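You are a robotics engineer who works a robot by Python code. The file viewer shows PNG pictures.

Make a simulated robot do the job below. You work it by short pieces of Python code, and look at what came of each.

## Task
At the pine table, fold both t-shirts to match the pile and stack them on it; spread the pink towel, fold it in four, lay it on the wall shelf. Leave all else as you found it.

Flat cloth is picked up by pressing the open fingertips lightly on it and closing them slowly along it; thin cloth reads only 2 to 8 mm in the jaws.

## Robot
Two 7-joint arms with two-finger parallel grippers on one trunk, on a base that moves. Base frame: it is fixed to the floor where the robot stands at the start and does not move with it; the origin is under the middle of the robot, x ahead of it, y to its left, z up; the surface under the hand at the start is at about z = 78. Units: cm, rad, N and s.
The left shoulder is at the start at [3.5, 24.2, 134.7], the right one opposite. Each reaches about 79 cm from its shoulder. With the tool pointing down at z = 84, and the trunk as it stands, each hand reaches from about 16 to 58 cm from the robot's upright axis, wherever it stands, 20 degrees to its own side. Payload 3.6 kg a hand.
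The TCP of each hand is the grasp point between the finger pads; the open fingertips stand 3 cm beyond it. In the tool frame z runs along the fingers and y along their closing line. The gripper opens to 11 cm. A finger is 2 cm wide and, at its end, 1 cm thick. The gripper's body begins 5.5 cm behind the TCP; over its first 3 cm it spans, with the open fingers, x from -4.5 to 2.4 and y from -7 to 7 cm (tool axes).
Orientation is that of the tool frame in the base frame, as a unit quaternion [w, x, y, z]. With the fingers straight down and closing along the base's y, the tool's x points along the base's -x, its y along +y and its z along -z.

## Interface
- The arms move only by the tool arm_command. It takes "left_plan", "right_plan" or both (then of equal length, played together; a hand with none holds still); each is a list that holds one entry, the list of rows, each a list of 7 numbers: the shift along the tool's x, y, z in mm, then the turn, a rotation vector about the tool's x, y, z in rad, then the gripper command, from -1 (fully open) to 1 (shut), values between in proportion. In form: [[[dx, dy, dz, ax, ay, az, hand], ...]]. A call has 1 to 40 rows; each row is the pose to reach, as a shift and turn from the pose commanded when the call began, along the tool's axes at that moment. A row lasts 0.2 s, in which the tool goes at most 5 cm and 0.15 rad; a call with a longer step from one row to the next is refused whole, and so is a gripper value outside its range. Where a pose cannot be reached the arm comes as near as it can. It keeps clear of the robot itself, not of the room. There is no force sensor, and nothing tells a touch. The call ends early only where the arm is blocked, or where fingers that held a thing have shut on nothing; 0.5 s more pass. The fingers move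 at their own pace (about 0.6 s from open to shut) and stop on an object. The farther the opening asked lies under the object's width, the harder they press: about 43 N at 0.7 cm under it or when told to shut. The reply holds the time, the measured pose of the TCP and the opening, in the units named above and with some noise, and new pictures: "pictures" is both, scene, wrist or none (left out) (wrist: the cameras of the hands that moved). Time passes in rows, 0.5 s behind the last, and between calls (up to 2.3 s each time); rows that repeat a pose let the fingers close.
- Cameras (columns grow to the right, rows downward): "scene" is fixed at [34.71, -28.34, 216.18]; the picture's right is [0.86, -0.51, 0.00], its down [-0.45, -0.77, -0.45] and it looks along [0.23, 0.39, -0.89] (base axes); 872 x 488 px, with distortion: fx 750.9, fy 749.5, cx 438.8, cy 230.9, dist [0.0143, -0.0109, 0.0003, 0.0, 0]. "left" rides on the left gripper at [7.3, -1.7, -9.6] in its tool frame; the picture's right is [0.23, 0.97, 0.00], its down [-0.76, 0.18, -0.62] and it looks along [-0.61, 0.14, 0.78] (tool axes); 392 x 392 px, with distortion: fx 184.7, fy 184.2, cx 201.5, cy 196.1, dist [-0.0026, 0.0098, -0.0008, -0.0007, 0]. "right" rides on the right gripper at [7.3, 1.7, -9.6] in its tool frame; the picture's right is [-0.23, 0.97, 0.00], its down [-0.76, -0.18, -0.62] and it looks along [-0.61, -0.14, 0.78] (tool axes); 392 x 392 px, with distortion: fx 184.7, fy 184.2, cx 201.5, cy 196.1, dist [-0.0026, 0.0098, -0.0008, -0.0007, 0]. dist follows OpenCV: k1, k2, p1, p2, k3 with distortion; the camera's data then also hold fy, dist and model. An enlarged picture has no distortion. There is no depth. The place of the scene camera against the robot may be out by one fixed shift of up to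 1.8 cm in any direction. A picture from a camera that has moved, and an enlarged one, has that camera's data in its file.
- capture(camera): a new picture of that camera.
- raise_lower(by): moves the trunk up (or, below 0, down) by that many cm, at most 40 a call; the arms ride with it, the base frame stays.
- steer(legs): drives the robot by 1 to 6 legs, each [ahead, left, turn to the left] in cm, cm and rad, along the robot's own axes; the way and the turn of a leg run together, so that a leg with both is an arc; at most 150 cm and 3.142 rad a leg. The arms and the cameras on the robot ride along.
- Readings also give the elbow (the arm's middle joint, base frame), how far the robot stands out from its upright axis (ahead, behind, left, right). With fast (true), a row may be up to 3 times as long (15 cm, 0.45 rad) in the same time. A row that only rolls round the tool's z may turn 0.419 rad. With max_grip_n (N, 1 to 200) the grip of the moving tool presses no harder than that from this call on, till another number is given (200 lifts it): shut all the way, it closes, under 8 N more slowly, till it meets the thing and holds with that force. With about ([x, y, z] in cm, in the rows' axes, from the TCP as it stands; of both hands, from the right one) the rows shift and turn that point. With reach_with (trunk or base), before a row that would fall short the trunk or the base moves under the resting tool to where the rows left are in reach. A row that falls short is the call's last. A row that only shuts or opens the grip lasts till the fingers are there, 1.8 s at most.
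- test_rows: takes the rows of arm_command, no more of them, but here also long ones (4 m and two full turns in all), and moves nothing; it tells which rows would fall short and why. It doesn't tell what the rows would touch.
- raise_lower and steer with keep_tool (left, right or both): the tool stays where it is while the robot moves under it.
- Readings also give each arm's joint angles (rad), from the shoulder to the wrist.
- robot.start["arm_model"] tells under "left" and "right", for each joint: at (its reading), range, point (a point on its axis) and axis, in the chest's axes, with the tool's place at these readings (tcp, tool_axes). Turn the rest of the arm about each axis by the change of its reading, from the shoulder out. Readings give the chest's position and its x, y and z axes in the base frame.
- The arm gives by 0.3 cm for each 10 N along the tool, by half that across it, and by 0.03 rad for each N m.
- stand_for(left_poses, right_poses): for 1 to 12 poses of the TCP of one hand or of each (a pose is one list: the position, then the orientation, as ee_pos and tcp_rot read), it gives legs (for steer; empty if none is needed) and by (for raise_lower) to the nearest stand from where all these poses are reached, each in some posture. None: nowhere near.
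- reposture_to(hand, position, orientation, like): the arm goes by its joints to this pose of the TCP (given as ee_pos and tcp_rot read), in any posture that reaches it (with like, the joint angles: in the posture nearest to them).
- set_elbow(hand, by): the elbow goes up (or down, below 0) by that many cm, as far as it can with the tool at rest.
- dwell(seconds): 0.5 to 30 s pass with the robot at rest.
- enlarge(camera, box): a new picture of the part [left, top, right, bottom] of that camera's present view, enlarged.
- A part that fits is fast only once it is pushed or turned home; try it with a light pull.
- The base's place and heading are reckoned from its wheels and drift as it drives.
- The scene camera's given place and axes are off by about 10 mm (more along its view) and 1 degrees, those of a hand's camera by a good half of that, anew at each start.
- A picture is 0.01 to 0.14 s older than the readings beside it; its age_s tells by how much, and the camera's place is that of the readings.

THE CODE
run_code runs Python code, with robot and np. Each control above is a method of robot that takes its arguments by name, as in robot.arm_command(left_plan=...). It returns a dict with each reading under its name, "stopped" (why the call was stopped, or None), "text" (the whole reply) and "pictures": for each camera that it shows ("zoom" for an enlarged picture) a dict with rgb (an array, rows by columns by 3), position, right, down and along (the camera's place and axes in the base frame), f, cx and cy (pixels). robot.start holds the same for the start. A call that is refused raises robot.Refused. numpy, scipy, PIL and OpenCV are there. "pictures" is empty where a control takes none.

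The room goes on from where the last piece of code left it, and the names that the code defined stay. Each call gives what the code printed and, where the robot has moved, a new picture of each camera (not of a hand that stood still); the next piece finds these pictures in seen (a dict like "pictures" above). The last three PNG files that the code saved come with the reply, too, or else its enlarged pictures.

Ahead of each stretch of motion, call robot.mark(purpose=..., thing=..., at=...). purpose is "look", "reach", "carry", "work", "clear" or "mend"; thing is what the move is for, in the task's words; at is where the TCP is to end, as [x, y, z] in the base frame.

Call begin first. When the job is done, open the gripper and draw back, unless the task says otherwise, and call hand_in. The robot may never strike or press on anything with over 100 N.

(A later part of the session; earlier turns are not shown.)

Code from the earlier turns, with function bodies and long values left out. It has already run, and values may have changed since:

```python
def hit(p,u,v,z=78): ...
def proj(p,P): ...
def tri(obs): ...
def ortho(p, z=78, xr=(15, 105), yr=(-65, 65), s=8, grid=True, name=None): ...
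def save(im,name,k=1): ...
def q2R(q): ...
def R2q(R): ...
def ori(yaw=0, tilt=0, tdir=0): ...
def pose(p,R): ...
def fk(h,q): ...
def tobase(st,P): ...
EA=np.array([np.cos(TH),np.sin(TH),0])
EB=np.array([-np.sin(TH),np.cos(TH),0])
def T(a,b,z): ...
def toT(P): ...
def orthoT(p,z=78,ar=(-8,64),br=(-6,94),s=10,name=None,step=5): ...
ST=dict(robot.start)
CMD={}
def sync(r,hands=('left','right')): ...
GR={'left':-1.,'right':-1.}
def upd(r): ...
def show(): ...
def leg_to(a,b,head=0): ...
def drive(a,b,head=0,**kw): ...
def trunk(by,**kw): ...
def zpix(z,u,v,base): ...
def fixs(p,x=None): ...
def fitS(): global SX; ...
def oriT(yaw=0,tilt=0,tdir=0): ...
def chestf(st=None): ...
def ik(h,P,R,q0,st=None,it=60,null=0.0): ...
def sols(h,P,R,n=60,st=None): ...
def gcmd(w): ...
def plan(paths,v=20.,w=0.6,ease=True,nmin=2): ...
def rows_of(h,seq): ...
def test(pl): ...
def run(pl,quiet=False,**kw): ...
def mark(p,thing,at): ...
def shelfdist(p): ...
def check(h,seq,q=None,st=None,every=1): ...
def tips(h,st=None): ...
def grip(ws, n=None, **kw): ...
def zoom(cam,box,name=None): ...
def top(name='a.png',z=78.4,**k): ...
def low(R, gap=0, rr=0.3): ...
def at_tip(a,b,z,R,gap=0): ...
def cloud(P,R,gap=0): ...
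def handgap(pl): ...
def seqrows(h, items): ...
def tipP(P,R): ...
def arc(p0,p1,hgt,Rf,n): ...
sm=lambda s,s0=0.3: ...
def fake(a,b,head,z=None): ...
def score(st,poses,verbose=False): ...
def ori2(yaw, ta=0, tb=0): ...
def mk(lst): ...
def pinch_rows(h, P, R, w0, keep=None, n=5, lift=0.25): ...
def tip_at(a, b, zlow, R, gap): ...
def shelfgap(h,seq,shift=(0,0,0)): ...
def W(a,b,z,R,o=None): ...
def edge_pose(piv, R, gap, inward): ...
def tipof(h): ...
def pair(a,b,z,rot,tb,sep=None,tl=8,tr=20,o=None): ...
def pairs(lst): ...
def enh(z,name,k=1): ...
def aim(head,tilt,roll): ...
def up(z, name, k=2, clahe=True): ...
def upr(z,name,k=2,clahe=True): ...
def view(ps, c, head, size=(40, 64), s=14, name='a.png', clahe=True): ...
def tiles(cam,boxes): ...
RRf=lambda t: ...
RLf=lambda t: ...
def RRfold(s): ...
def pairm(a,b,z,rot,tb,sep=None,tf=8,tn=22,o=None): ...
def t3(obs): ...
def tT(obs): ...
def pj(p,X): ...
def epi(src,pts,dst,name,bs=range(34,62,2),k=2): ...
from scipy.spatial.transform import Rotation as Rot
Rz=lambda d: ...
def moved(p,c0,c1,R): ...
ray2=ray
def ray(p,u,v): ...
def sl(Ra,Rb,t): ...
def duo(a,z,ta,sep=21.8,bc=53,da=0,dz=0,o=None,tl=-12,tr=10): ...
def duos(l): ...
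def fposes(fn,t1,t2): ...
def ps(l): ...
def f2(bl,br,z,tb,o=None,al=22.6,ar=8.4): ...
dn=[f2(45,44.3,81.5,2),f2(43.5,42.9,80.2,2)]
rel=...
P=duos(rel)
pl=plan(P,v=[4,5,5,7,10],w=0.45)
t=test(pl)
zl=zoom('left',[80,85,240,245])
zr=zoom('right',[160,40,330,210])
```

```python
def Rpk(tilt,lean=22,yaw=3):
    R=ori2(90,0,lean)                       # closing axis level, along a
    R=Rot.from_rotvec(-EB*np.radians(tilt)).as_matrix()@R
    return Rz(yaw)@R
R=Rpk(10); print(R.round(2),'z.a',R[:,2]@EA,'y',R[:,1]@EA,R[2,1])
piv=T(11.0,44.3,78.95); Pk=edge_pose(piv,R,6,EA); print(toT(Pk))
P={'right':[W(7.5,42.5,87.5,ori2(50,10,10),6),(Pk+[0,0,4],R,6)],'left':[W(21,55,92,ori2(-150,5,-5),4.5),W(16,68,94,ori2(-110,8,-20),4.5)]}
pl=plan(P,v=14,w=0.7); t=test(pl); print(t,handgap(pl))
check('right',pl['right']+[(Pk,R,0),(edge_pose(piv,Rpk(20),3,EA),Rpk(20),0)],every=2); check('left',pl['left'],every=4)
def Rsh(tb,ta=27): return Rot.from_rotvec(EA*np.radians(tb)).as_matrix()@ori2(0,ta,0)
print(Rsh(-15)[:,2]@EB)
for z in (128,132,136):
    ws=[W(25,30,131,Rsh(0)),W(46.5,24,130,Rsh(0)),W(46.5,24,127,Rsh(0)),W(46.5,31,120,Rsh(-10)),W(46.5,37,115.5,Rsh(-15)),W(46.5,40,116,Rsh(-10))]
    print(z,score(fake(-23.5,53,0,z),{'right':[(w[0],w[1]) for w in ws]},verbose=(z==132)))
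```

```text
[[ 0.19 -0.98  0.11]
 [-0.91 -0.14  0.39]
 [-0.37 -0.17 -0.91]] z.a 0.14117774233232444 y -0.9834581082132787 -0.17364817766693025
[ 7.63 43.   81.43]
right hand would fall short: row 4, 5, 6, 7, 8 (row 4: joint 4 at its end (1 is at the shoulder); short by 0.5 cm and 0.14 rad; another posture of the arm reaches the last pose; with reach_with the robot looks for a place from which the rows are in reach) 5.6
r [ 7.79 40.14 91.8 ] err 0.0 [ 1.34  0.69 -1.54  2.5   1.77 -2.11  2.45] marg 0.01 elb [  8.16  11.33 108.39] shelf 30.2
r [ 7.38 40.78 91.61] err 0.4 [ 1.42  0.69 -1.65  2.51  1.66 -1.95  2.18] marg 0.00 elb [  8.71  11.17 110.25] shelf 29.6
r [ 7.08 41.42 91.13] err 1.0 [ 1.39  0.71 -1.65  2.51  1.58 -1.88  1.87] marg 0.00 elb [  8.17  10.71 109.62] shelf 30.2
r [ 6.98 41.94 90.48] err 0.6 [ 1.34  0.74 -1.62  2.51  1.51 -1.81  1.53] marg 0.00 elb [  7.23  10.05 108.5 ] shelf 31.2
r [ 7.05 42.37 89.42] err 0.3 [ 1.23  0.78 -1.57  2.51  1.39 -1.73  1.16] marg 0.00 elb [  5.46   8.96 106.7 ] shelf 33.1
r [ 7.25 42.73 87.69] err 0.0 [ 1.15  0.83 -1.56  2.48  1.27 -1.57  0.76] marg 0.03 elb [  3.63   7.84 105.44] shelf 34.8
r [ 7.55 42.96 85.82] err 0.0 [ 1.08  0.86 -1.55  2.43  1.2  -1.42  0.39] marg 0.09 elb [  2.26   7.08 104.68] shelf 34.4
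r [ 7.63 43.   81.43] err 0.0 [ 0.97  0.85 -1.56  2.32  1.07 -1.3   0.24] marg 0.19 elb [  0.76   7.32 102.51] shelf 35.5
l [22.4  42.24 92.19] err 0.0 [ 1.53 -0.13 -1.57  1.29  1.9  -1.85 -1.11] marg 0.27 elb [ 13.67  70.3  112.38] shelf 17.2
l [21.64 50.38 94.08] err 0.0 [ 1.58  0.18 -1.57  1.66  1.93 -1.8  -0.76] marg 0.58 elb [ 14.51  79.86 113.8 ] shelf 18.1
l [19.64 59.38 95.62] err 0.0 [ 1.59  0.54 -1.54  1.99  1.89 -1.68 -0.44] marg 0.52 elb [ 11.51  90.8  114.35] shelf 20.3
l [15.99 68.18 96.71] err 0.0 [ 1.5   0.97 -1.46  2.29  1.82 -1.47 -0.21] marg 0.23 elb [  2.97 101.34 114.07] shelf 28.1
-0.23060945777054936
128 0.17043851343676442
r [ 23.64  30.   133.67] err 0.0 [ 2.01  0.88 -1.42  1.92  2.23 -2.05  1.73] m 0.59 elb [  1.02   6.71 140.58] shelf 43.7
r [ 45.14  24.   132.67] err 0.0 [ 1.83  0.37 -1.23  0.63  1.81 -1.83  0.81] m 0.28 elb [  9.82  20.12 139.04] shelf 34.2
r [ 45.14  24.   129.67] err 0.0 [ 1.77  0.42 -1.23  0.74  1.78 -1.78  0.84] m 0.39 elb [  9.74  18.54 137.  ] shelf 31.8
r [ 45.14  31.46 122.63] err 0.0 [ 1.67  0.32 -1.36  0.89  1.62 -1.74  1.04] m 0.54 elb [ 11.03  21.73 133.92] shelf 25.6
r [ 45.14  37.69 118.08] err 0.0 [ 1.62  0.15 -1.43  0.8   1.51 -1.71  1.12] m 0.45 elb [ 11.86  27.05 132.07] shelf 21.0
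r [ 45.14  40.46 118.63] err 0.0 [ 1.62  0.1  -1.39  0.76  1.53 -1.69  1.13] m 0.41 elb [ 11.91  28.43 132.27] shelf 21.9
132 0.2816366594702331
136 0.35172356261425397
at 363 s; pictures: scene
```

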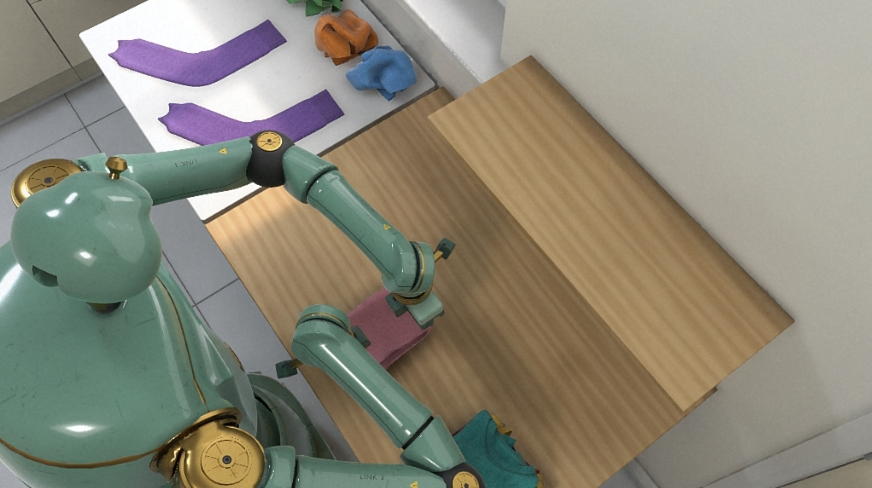

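```python
Ll=CMD['left']; print(shelfgap('left',[(Ll[0]+[0,0,d],Ll[1],0) for d in (5,10,15)]))
mark('reach','pink towel',Pk)
r=trunk(15,keep_tool='right'); print(r['stopped'],ST['chest position'],toT(tipof('left')),toT(tipof('right')))
P={'right':[W(7.8,42.3,87,ori2(45,10,10),6),(Pk+[0,0,4],R,6)],'left':[W(19,56,104,ori2(-150,5,-5),4.5),W(13,70,102,ori2(-110,8,-20),4.5)]}
pl=plan(P,v=14,w=0.7); t=test(pl); print(t,handgap(pl),shelfgap('left',pl['left']))
if t.startswith('every') and shelfgap('left',pl['left'])>2.7:
    run(pl)
    zr=zoom('right',[32,30,332,330]); upr(zr,'zr.png',2,False)
    orthoT(zr,79.3,(0,26),(34,56),30,'o3.png',1)
    zs=zoom('scene',[260,220,500,400],'zs.png')
```

```text
7.0
None [12.18, 20.97, 133.28] [ 22.51  41.51 103.99] [ 8.41 39.93 88.92]
every row is in reach 7.5 7.4
right cmd [ 7.63 43.   85.43] err [0.03 0.05 0.05] gap 5.88 q [ 0.88  0.71 -1.76  1.9   0.89 -0.9   0.06]
left cmd [ 12.58  71.02 104.79] err [0.02 0.01 0.07] gap 4.46 q [ 1.03  1.03 -1.29  2.23  1.62 -1.41 -0.36]
at 369 s; pictures: scene, right, left, zr.png, o3.png, zs.png
```

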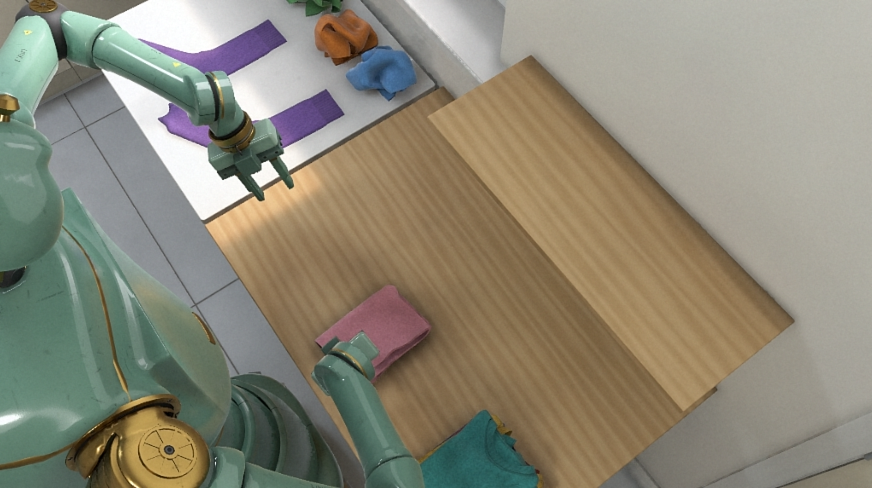

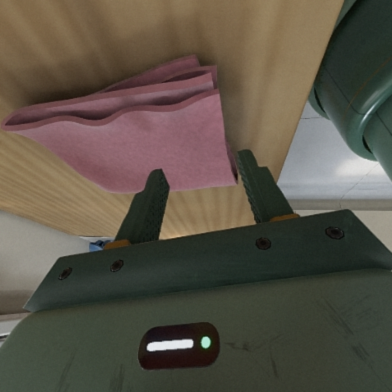

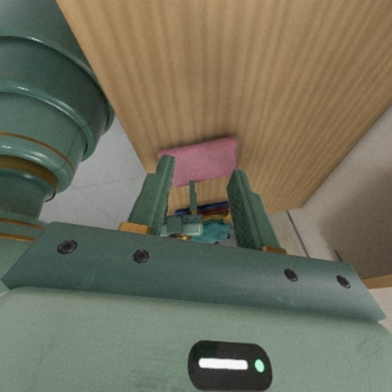

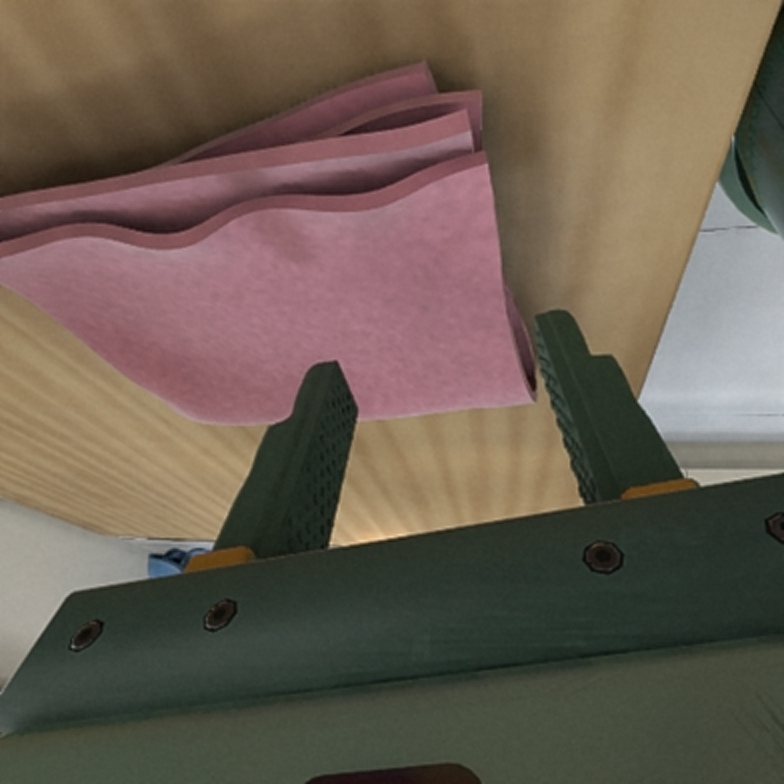

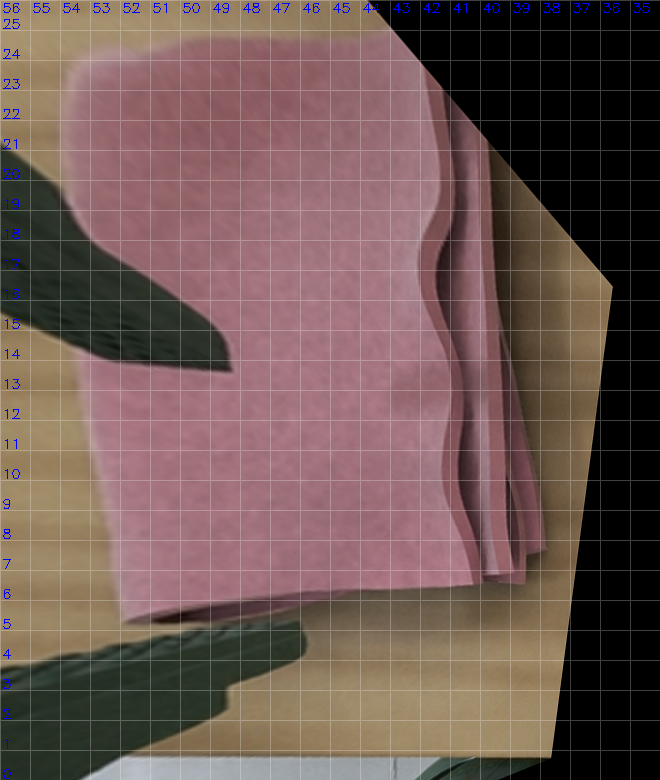

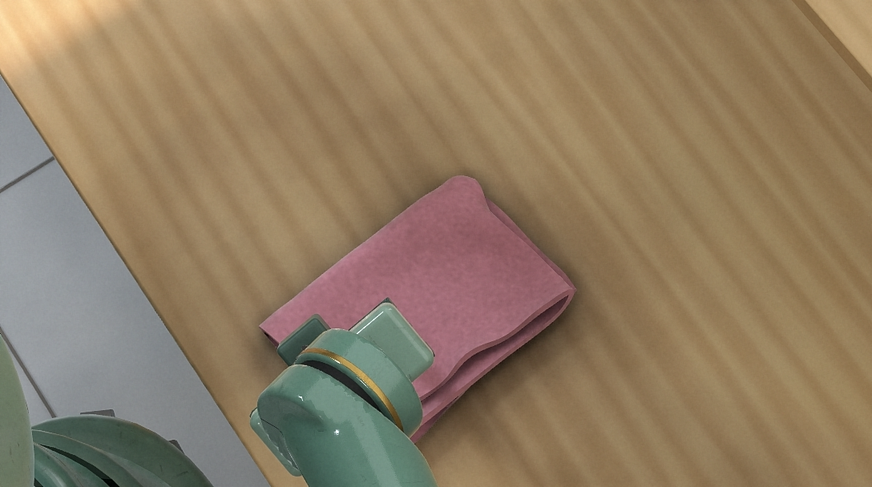

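```python
P={'right':[(Pk+[0,0,1.8],R,6),(Pk+[0,0,0.1],R,6)]}
pl=plan(P,v=[5,3],w=0.5); t=test(pl); print(t)
if t.startswith('every'):
    mark('reach','pink towel',Pk); run(pl)
    zr=zoom('right',[90,60,320,290]); upr(zr,'zr.png',2,False)
    zl=zoom('left',[150,130,230,210]); upr(zl,'zl.png',2,False)
```

```text
every row is in reach
right cmd [ 7.63 43.   81.53] err [-0.03  0.02  0.09] gap 5.88 q [ 0.82  0.66 -1.77  1.76  0.82 -0.8   0.01]
at 371 s; pictures: scene, right, zr.png, zl.png
```

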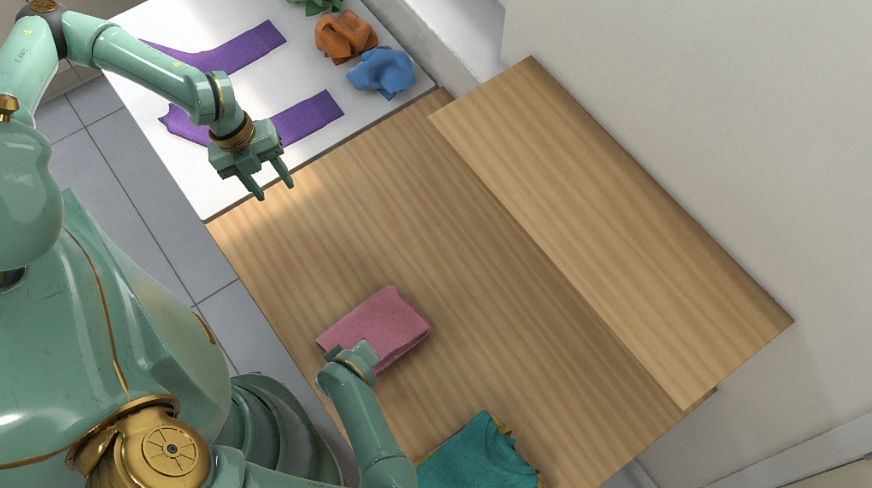

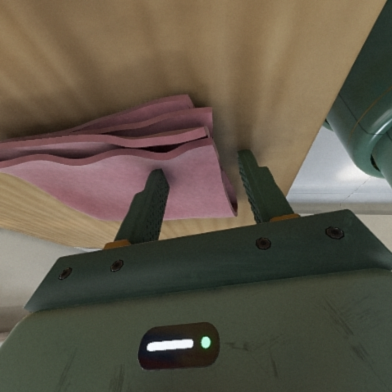

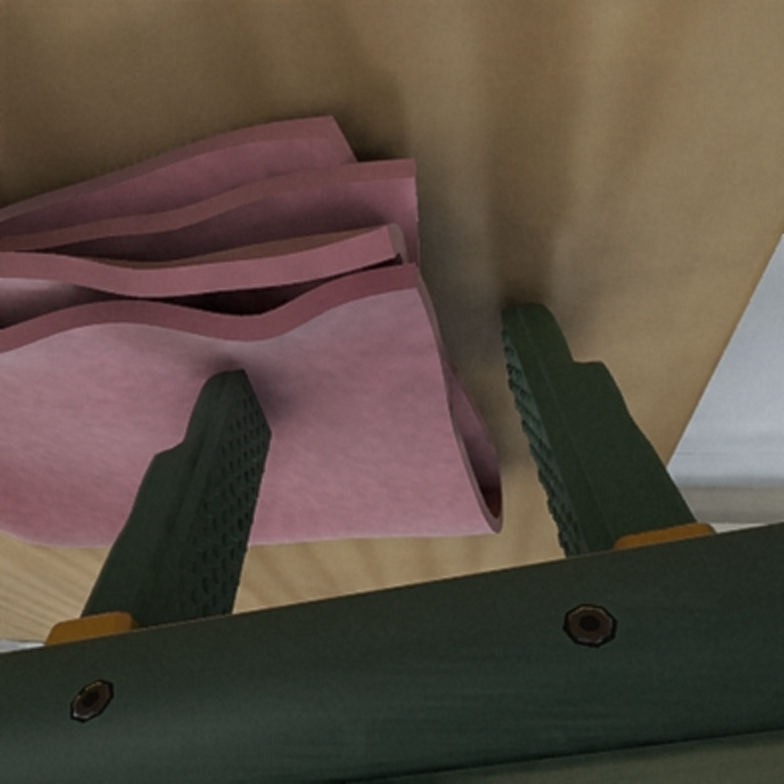

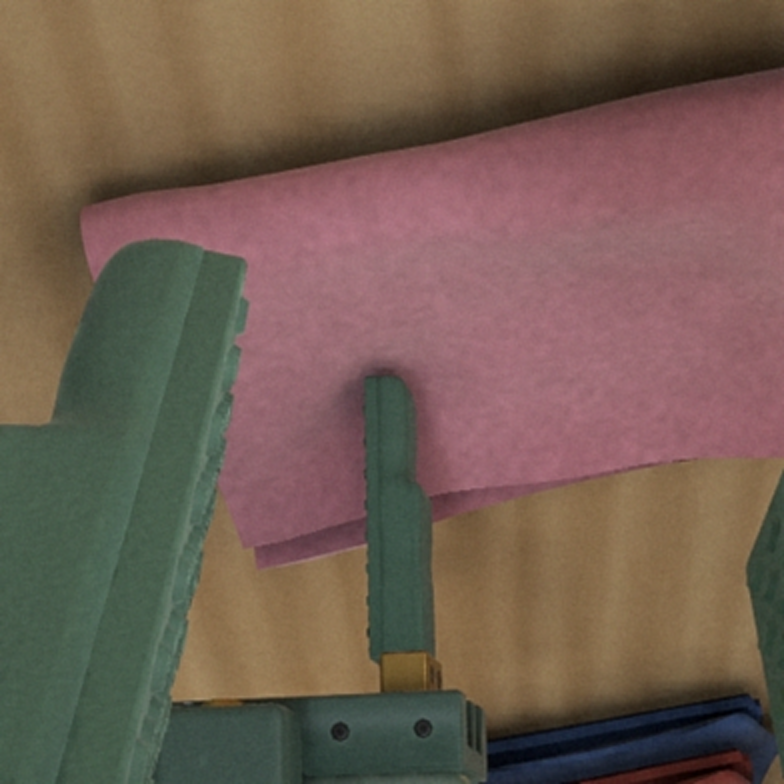

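```python
it=[]
pv=piv+np.array([0,0,-0.05])
for o in (6,5.5,5.0,4.5,4.0,3.5,3.1,2.7):
    tl=min(np.degrees(np.arcsin(1.02/o)),19); Rk=Rpk(tl); it.append((edge_pose(pv,Rk,o,EA),Rk,o))
Pe=edge_pose(pv,Rk,2.3,EA)
it+=[(Pe+[0,0,0.15],Rk,1.6),(Pe+[0,0,0.3],Rk,0.0),(Pe+[0,0,0.5],Rk,0.0)]
pl={'right':seqrows('right',it)}; t=test(pl); print(t)
if t.startswith('every'):
    mark('work','pink towel',Pe); run(pl)
    zr=zoom('right',[90,60,320,290]); upr(zr,'zr.png',2,False)
    zl=zoom('left',[150,130,230,210]); upr(zl,'zl.png',2,False)
    zs=zoom('scene',[260,250,480,400],'zs.png')
```

```text
every row is in reach
right cmd [ 9.07 43.07 81.9 ] err [-0.14 -0.03  0.1 ] gap 1.27 q [ 0.73  0.68 -1.69  1.78  0.58 -0.81  0.08]
at 374 s; pictures: scene, right, zr.png, zl.png, zs.png
```

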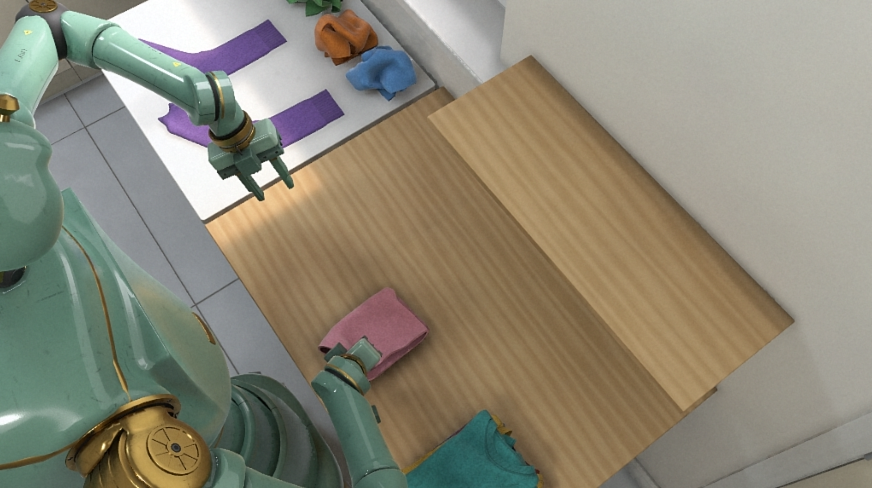

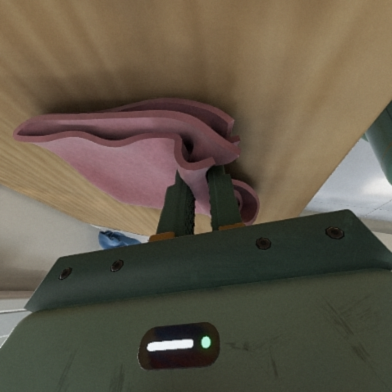

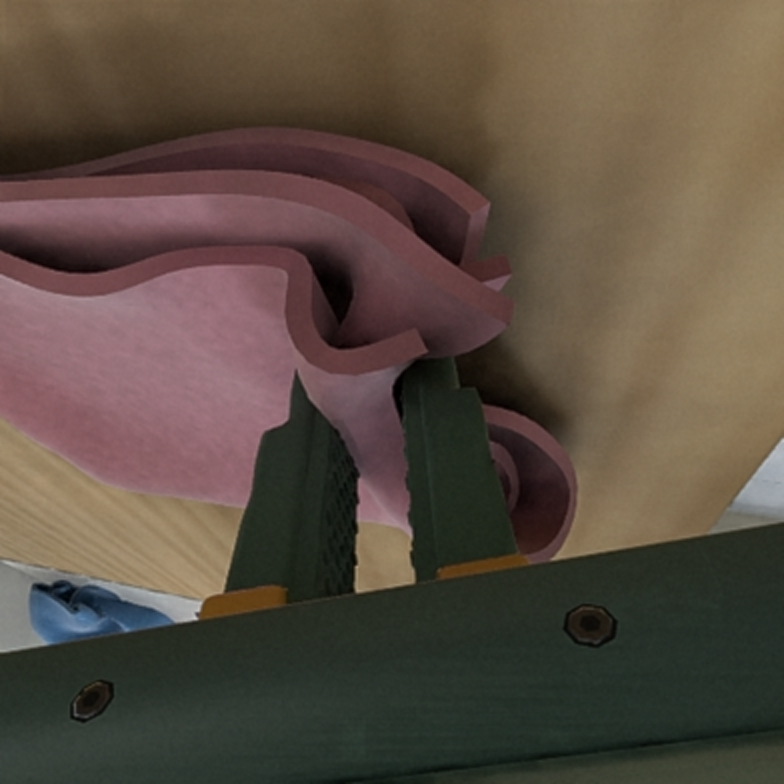

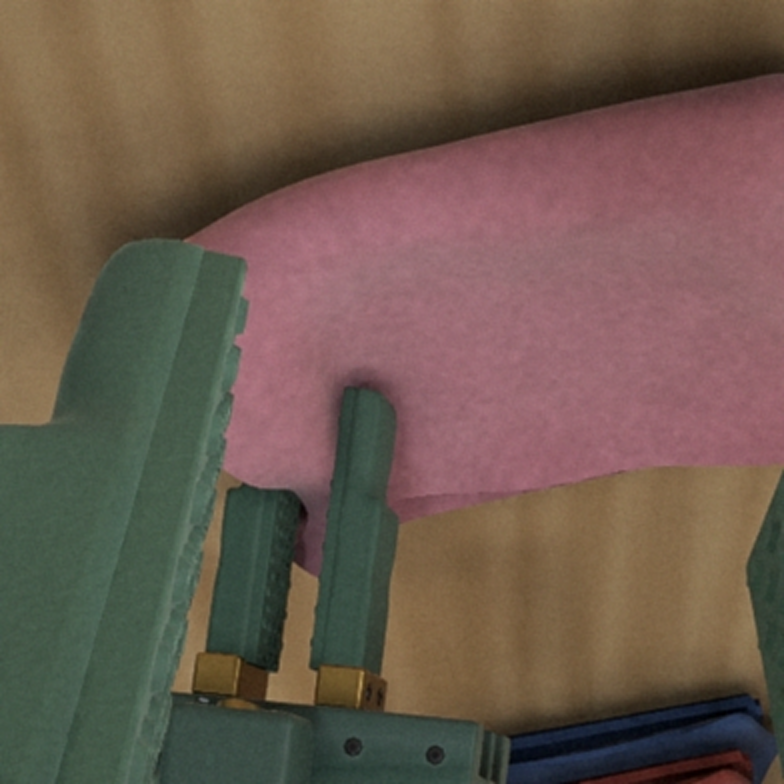

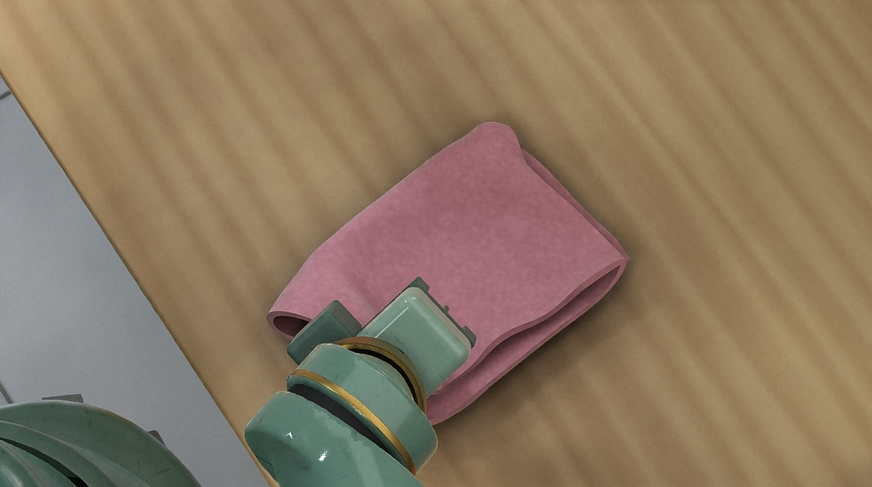

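```python
print(toT(tipof('right')))
P={'right':[W(10.8,44.2,81.5,Rpk(15)),W(12.5,44.3,85.5,Rpk(6))]}
pl=plan(P,v=5,w=0.4); t=test(pl); print(t)
if t.startswith('every'):
    mark('carry','pink towel',P['right'][-1][0]); run(pl)
    zr=zoom('right',[40,10,340,310]); upr(zr,'zr.png',2,False)
    zl=zoom('left',[140,130,250,240]); upr(zl,'zl.png',2,False)
    zs=zoom('scene',[260,250,480,400],'zs.png')
```

```text
[ 9.91 44.24 79.27]
every row is in reach
right cmd [12.27 43.16 88.27] err [-0.1   0.02  0.02] gap 1.25 q [ 1.03  0.68 -1.76  1.81  1.21 -0.92 -0.1 ]
at 376 s; pictures: scene, right, zr.png, zl.png, zs.png
```

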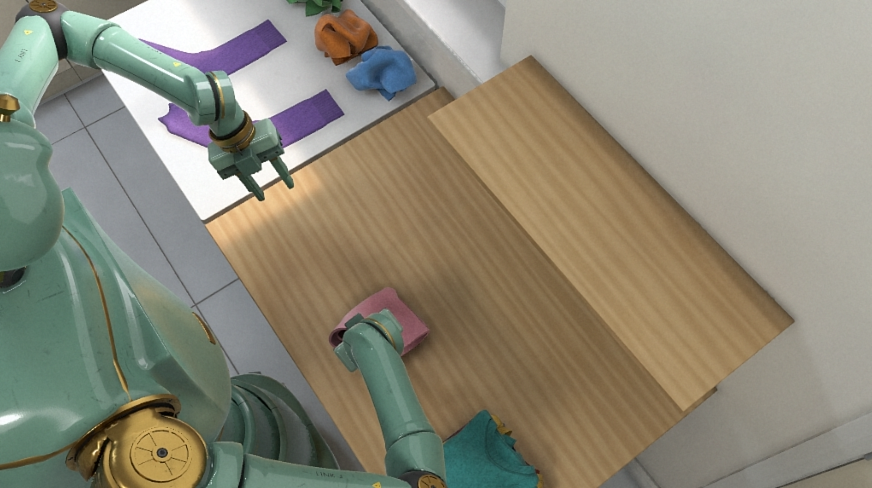

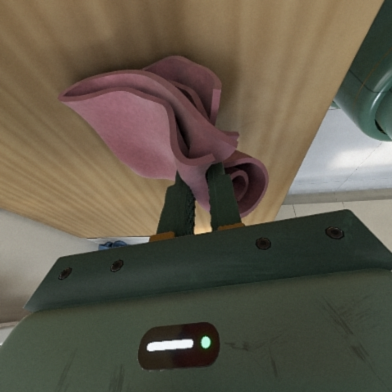

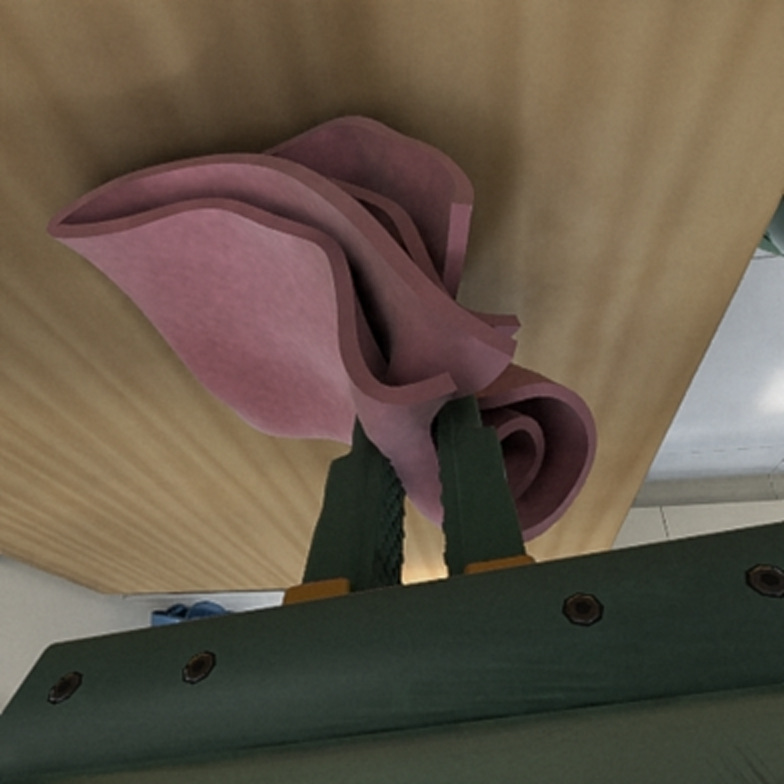

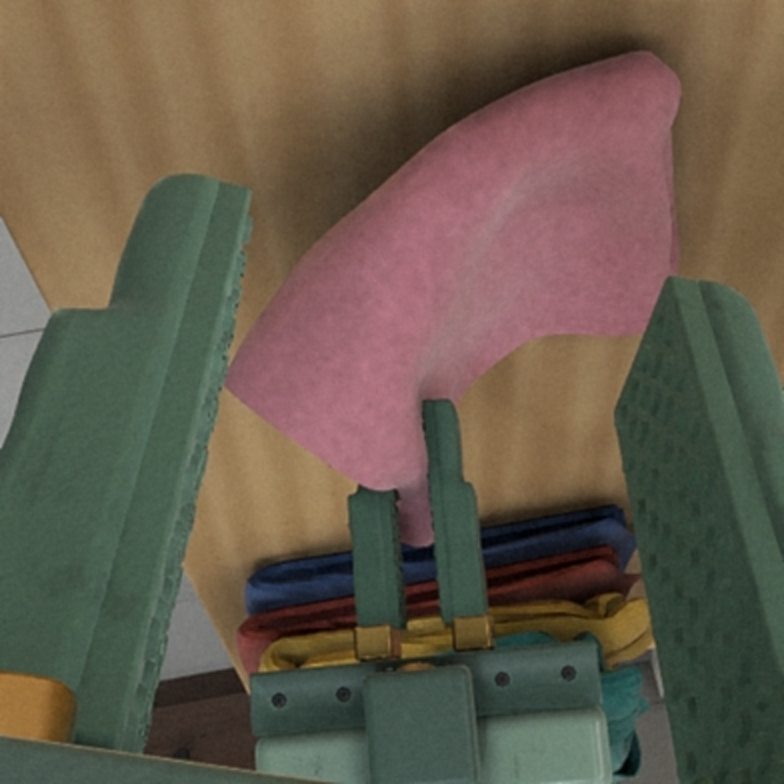

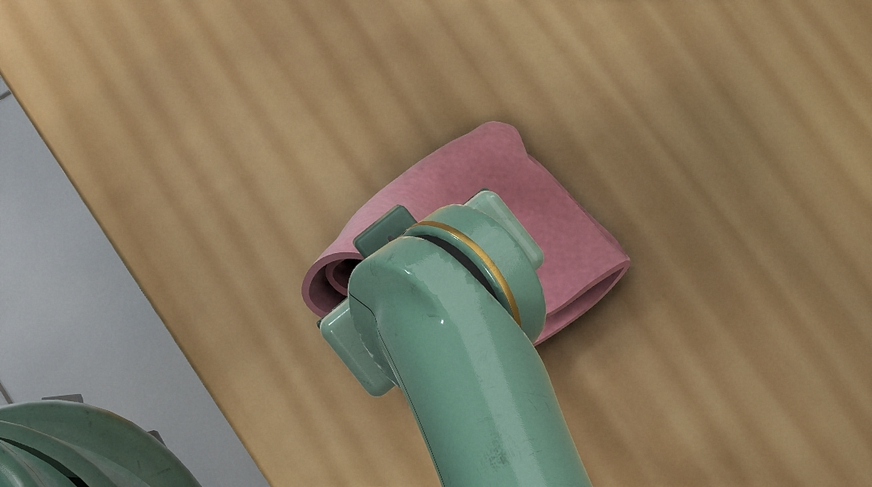

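```python
Rs0=Rsh(0,25)
R1=Rpk(0)
P={'right':[W(15.5,44.3,91,Rpk(2)),W(18,43.5,98,R1),W(21,38,112,sl(R1,Rs0,0.4)),W(26,31,126,sl(R1,Rs0,0.85)),W(34,27,132,Rs0)]}
pl=plan(P,v=[7,8,13,13,10],w=0.55); t=test(pl); sg=shelfgap('right',pl['right']); print(t,sg,handgap({'right':pl['right'],'left':[(CMD['left'][0],CMD['left'][1],GR['left'])]*len(pl['right'])}))
check('right',pl['right'],every=4)
if t.startswith('every') and sg>3:
    mark('carry','pink towel',P['right'][-1][0]); run(pl)
    zr=zoom('right',[40,0,340,300]); upr(zr,'zr.png',2,False)
    zl=zoom('left',[0,0,392,392]); upr(zl,'zl.png',2,False)
    zs=zoom('scene',[430,170,690,340],'zs.png')
```

```text
every row is in reach 11.9 22.9
r [12.53 43.19 88.63] err 0.0 [ 1.    0.68 -1.71  1.81  1.25 -0.95 -0.14] marg 0.71 elb [  1.42  11.41 117.99] shelf 27.5
r [15.07 43.2  92.97] err 0.0 [ 1.1   0.68 -1.66  1.8   1.49 -1.07 -0.19] marg 0.71 elb [  2.9   11.43 120.26] shelf 23.6
r [17.32 42.72 98.33] err 0.0 [ 1.21  0.7  -1.6   1.81  1.7  -1.2  -0.2 ] marg 0.70 elb [  3.91  10.99 122.91] shelf 20.9
r [ 19.    40.79 106.04] err 0.0 [ 1.34  0.8  -1.55  1.94  1.77 -1.29  0.14] marg 0.57 elb [  3.4    8.58 126.89] shelf 23.2
r [ 20.47  36.74 115.49] err 0.0 [ 1.55  0.92 -1.51  2.07  1.85 -1.43  0.64] marg 0.44 elb [  1.49   5.69 132.15] shelf 29.7
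r [ 22.73  32.91 124.23] err 0.0 [ 1.79  0.95 -1.5   2.03  2.   -1.63  1.08] marg 0.48 elb [  0.54   5.11 137.02] shelf 35.9
r [ 26.34  29.67 130.63] err 0.0 [ 1.96  0.89 -1.54  1.84  2.11 -1.81  1.36] marg 0.67 elb [  1.     6.4  140.67] shelf 39.7
r [ 32.11  27.2  134.47] err 0.0 [ 2.    0.77 -1.54  1.52  2.14 -1.89  1.35] marg 0.73 elb [  3.15   9.35 142.43] shelf 40.7
right cmd [ 32.73  27.   134.72] err [-0.15  0.2   0.09] gap 0.86 q [ 2.13  0.74 -1.73  1.49  2.17 -1.77  1.29]
at 384 s; pictures: scene, right, zr.png, zl.png, zs.png
```

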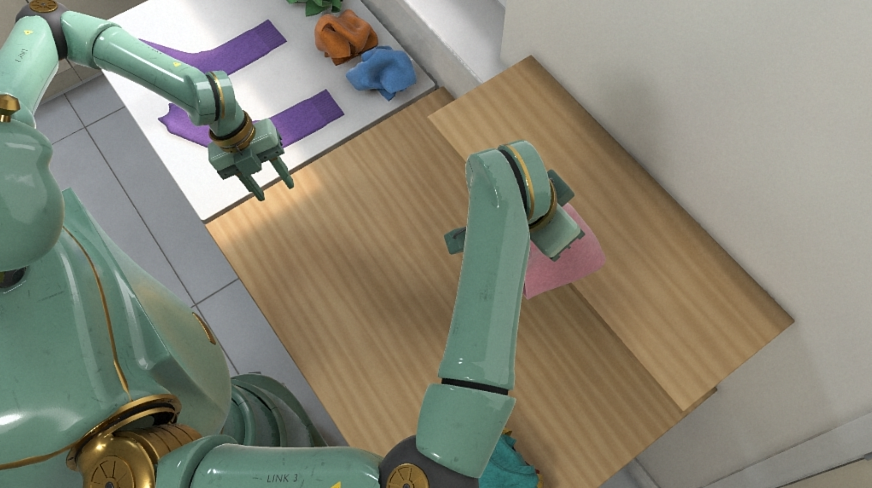

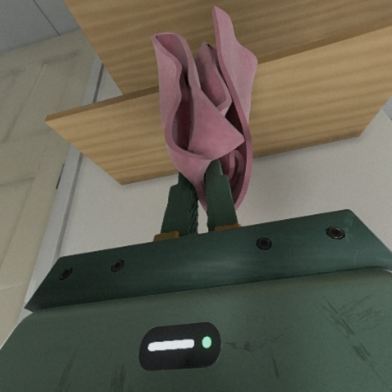

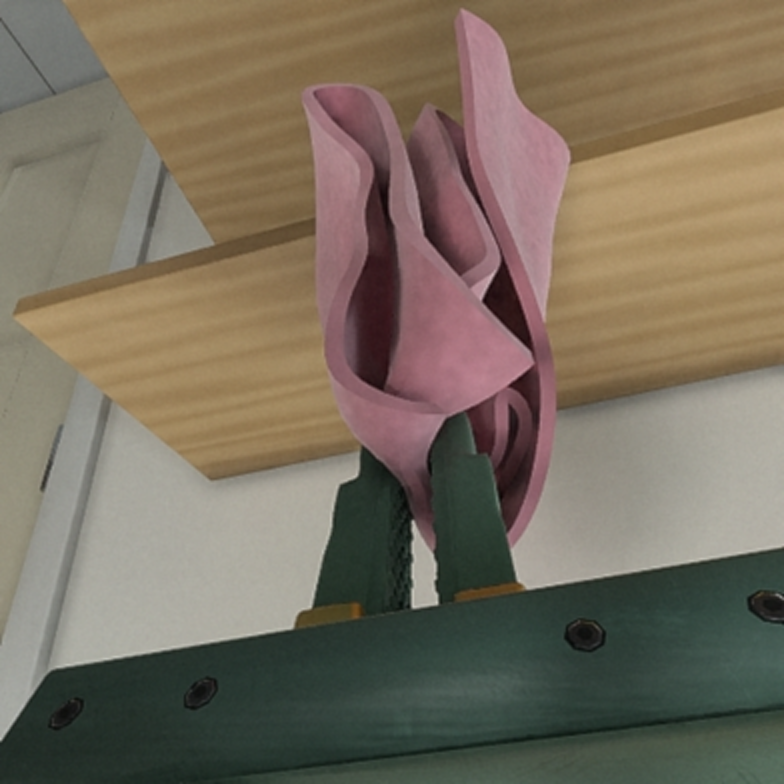

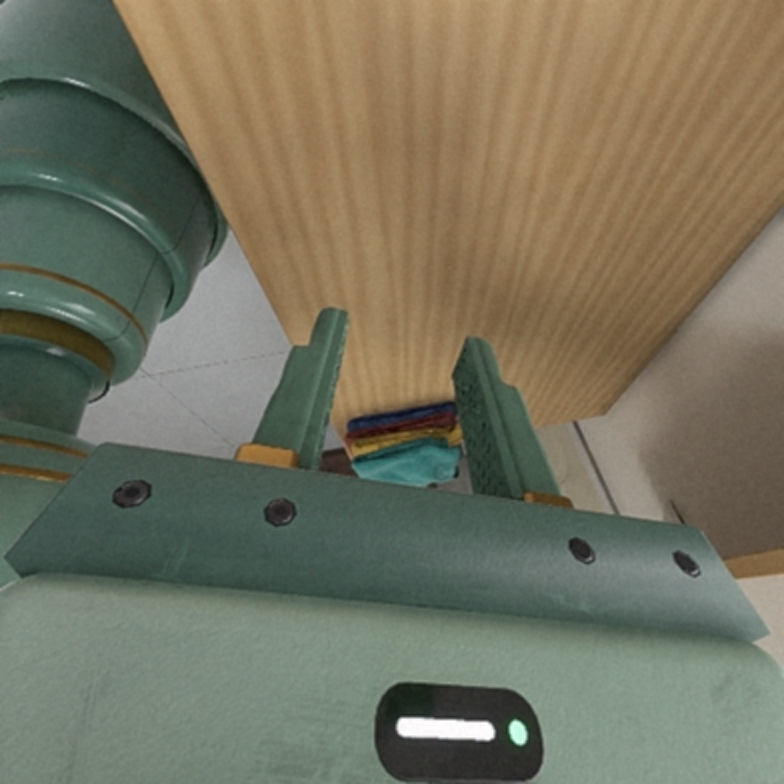

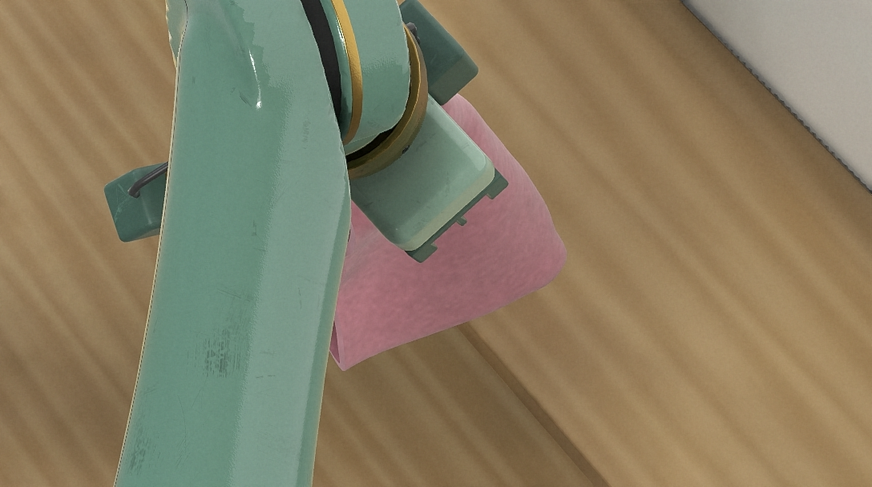

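```python
zr=zoom('right',[90,0,330,240]); upr(zr,'zr.png',2,True)
zs=zoom('scene',[480,190,660,310]); upr(zs,'zs.png',2,True)
print(toT(tipof('right')),toT(np.array(zr['position'])),ST['right_finger_gap'])
```

```text
[ 34.  27. 132.] [ 21.92  28.92 140.48] 0.86
at 384 s; pictures: zr.png, zs.png
```

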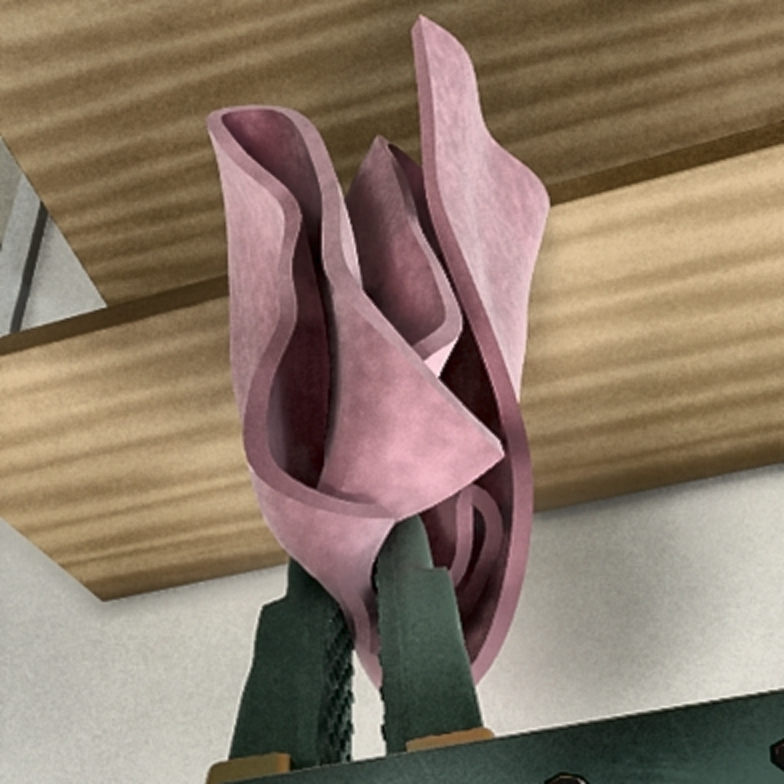

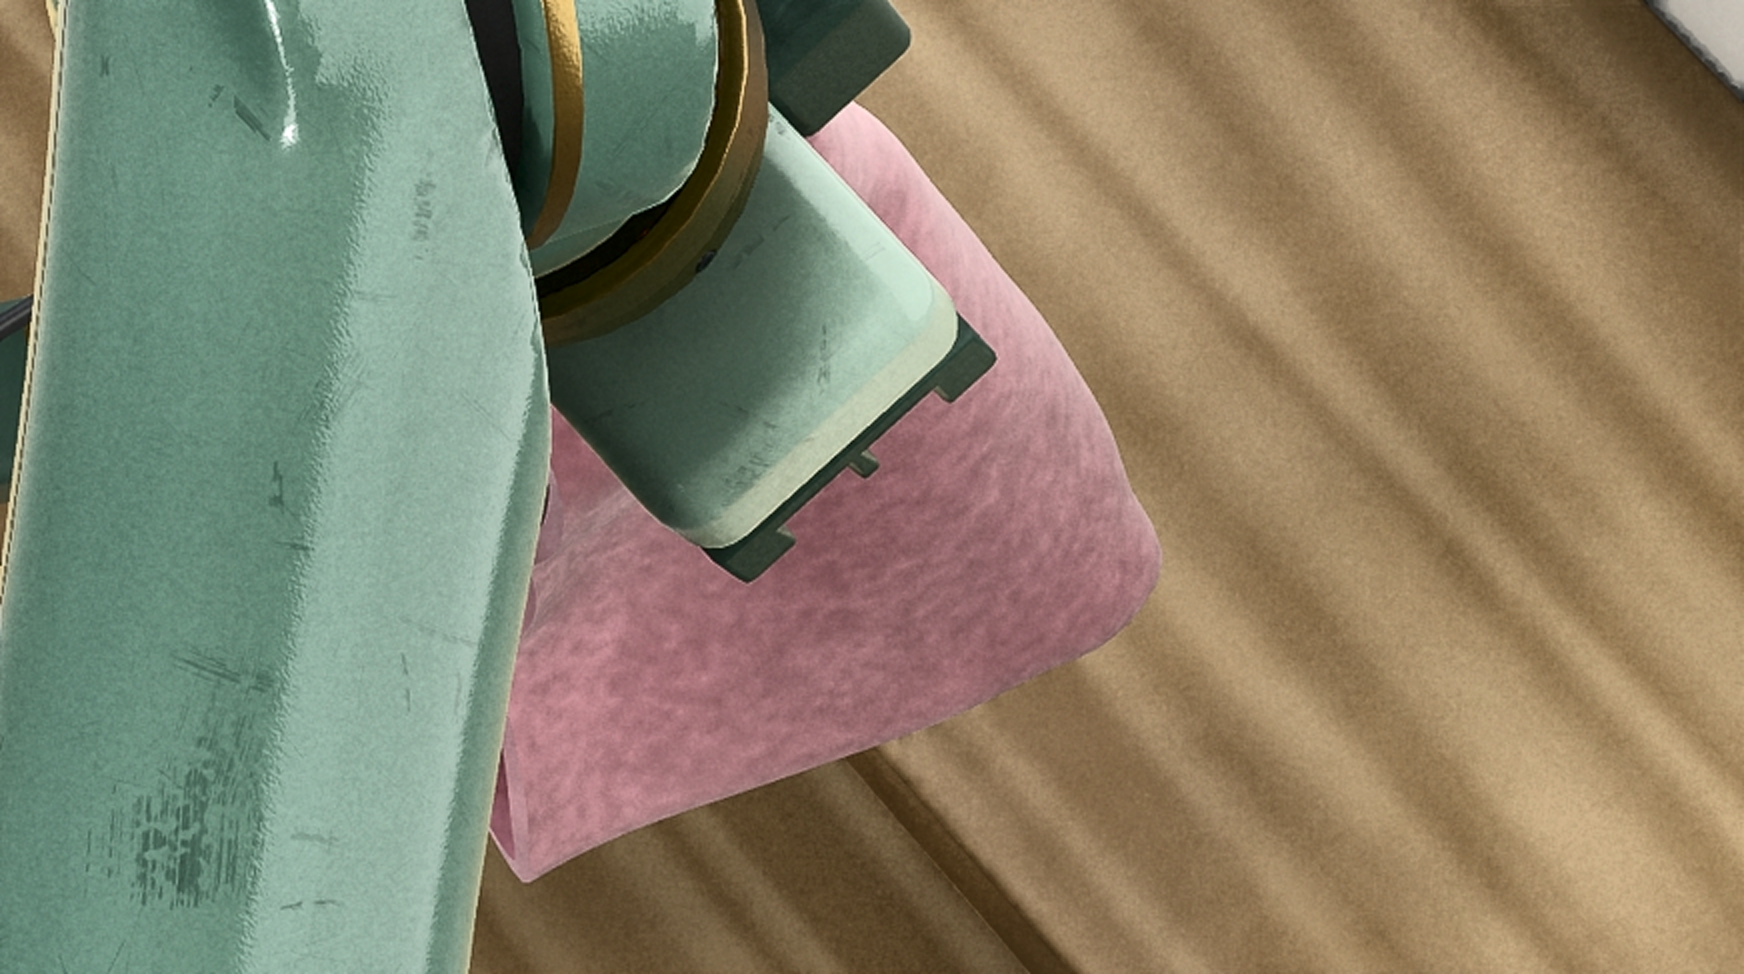

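```python
print(tT([(zr,210/2,115/2),(zs,526/2,880/2)]))
for nm,p,uv,zs_ in [('front bottom',zs,(526,880),(120,118,116)),('spine bottom',zs,(1145,610),(121,119,117)),('spine top',zs,(850,100),(134,131,128)),
    ('L1 corner',zr,(420,15),(126,123,120)),('L1 bulge',zr,(548,205),(123,120,117)),('L2 bottom',zr,(382,137),(120,118,116)),('L3 corner',zr,(503,450),(133,131,129)),('L4 bottom',zr,(210,115),(120,118,116))]:
    o,d=ray2(p,uv[0]/2,uv[1]/2); print(nm,[toT(o+d*(z-o[2])/d[2]).round(1) for z in zs_])
```

```text
(array([ 29.8,  24.6, 118.5]), array([0.29, 0.29]), 14.3)
front bottom [array([ 28.9,  24.2, 120. ]), array([ 29.6,  24.7, 118. ]), array([ 30.3,  25.2, 116. ])]
spine bottom [array([ 40.2,  21.7, 121. ]), array([ 41.1,  22.1, 119. ]), array([ 42. ,  22.5, 117. ])]
spine top [array([ 36.2,  27.9, 134. ]), array([ 37.6,  28.9, 131. ]), array([ 39.1,  29.8, 128. ])]
L1 corner [array([ 26.8,  30.3, 126. ]), array([ 27.8,  30.5, 123. ]), array([ 28.8,  30.8, 120. ])]
L1 bulge [array([ 32.4,  33.5, 123. ]), array([ 34.2,  34.3, 120. ]), array([ 36. ,  35.1, 117. ])]
L2 bottom [array([ 31.1,  29.4, 120. ]), array([ 32. ,  29.5, 118. ]), array([ 32.9,  29.5, 116. ])]
L3 corner [array([ 30.3,  30.4, 133. ]), array([ 32.6,  30.8, 131. ]), array([ 34.8,  31.2, 129. ])]
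L4 bottom [array([ 29.5,  24.9, 120. ]), array([ 30.2,  24.5, 118. ]), array([ 31. ,  24.1, 116. ])]
at 384 s; pictures: none, as the robot has not moved
```

```python
P={'right':[W(41,36,131.5,Rsh(14,27)),W(47,45,130,Rsh(30,28))]}
pl=plan(P,v=9,w=0.45); t=test(pl); sg=shelfgap('right',pl['right']); print(t,sg)
check('right',pl['right'],every=4)
nxt=[W(47,41,125,Rsh(32,28)),W(47,35,119,Rsh(34,28)),W(47,32,115.3,Rsh(32,28)),W(47,27,115.6,Rsh(20,28))]
check('right',pl['right'][-1:]+[(w[0],w[1],0.5) for w in nxt],every=1); print([shelfgap('right',[(w[0],w[1],0.5)]) for w in nxt])
if t.startswith('every') and sg>3:
    mark('carry','pink towel',P['right'][-1][0]); run(pl)
    zr=zoom('right',[40,0,340,300]); upr(zr,'zr.png',2,False)
    zs=zoom('scene',[430,80,690,250],'zs.png')
```

```text
every row is in reach 15.3
r [ 33.14  27.46 134.72] err 0.0 [ 2.08  0.73 -1.67  1.47  2.16 -1.79  1.3 ] marg 0.71 elb [  3.07  10.1  144.1 ] shelf 40.6
r [ 37.36  32.45 134.4 ] err 0.0 [ 1.96  0.59 -1.55  1.27  2.11 -1.69  1.25] marg 0.75 elb [  6.3   13.89 142.54] shelf 38.6
r [ 41.57  37.92 133.7 ] err 0.0 [ 1.85  0.42 -1.42  1.02  2.05 -1.57  1.17] marg 0.81 elb [  9.07  18.66 140.51] shelf 35.7
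r [ 45.26  43.18 132.43] err 0.0 [ 1.76  0.24 -1.29  0.73  2.   -1.44  1.04] marg 0.64 elb [ 10.86  24.31 138.53] shelf 32.5
r [ 45.59  43.68 132.29] err 0.0 [ 1.8   0.22 -1.4   0.7   2.1  -1.37  1.  ] marg 0.63 elb [ 10.77  24.74 139.31] shelf 32.5
r [ 45.59  39.6  127.25] err 0.0 [ 1.67  0.37 -1.33  0.86  2.02 -1.3   0.96] marg 0.77 elb [ 10.36  20.2  135.47] shelf 27.6
r [ 45.59  33.52 121.2 ] err 0.0 [ 1.51  0.5  -1.24  0.9   2.   -1.24  0.8 ] marg 0.86 elb [  9.04  16.42 131.21] shelf 21.7
r [ 45.59  30.6  117.55] err 0.0 [ 1.44  0.52 -1.19  0.87  1.96 -1.24  0.72] marg 0.84 elb [  8.47  15.63 129.24] shelf 18.3
r [ 45.59  26.09 118.09] err 0.0 [ 1.49  0.54 -1.22  0.86  1.86 -1.35  0.72] marg 0.82 elb [  8.38  15.06 130.68] shelf 20.4
[9.6, 3.5, 0.0, 0.7]
right cmd [ 45.59  43.68 132.29] err [-0.17  0.15  0.08] gap 0.84 q [ 1.83  0.24 -1.5   0.73  2.17 -1.33  0.99]
at 389 s; pictures: scene, right, zr.png, zs.png
```

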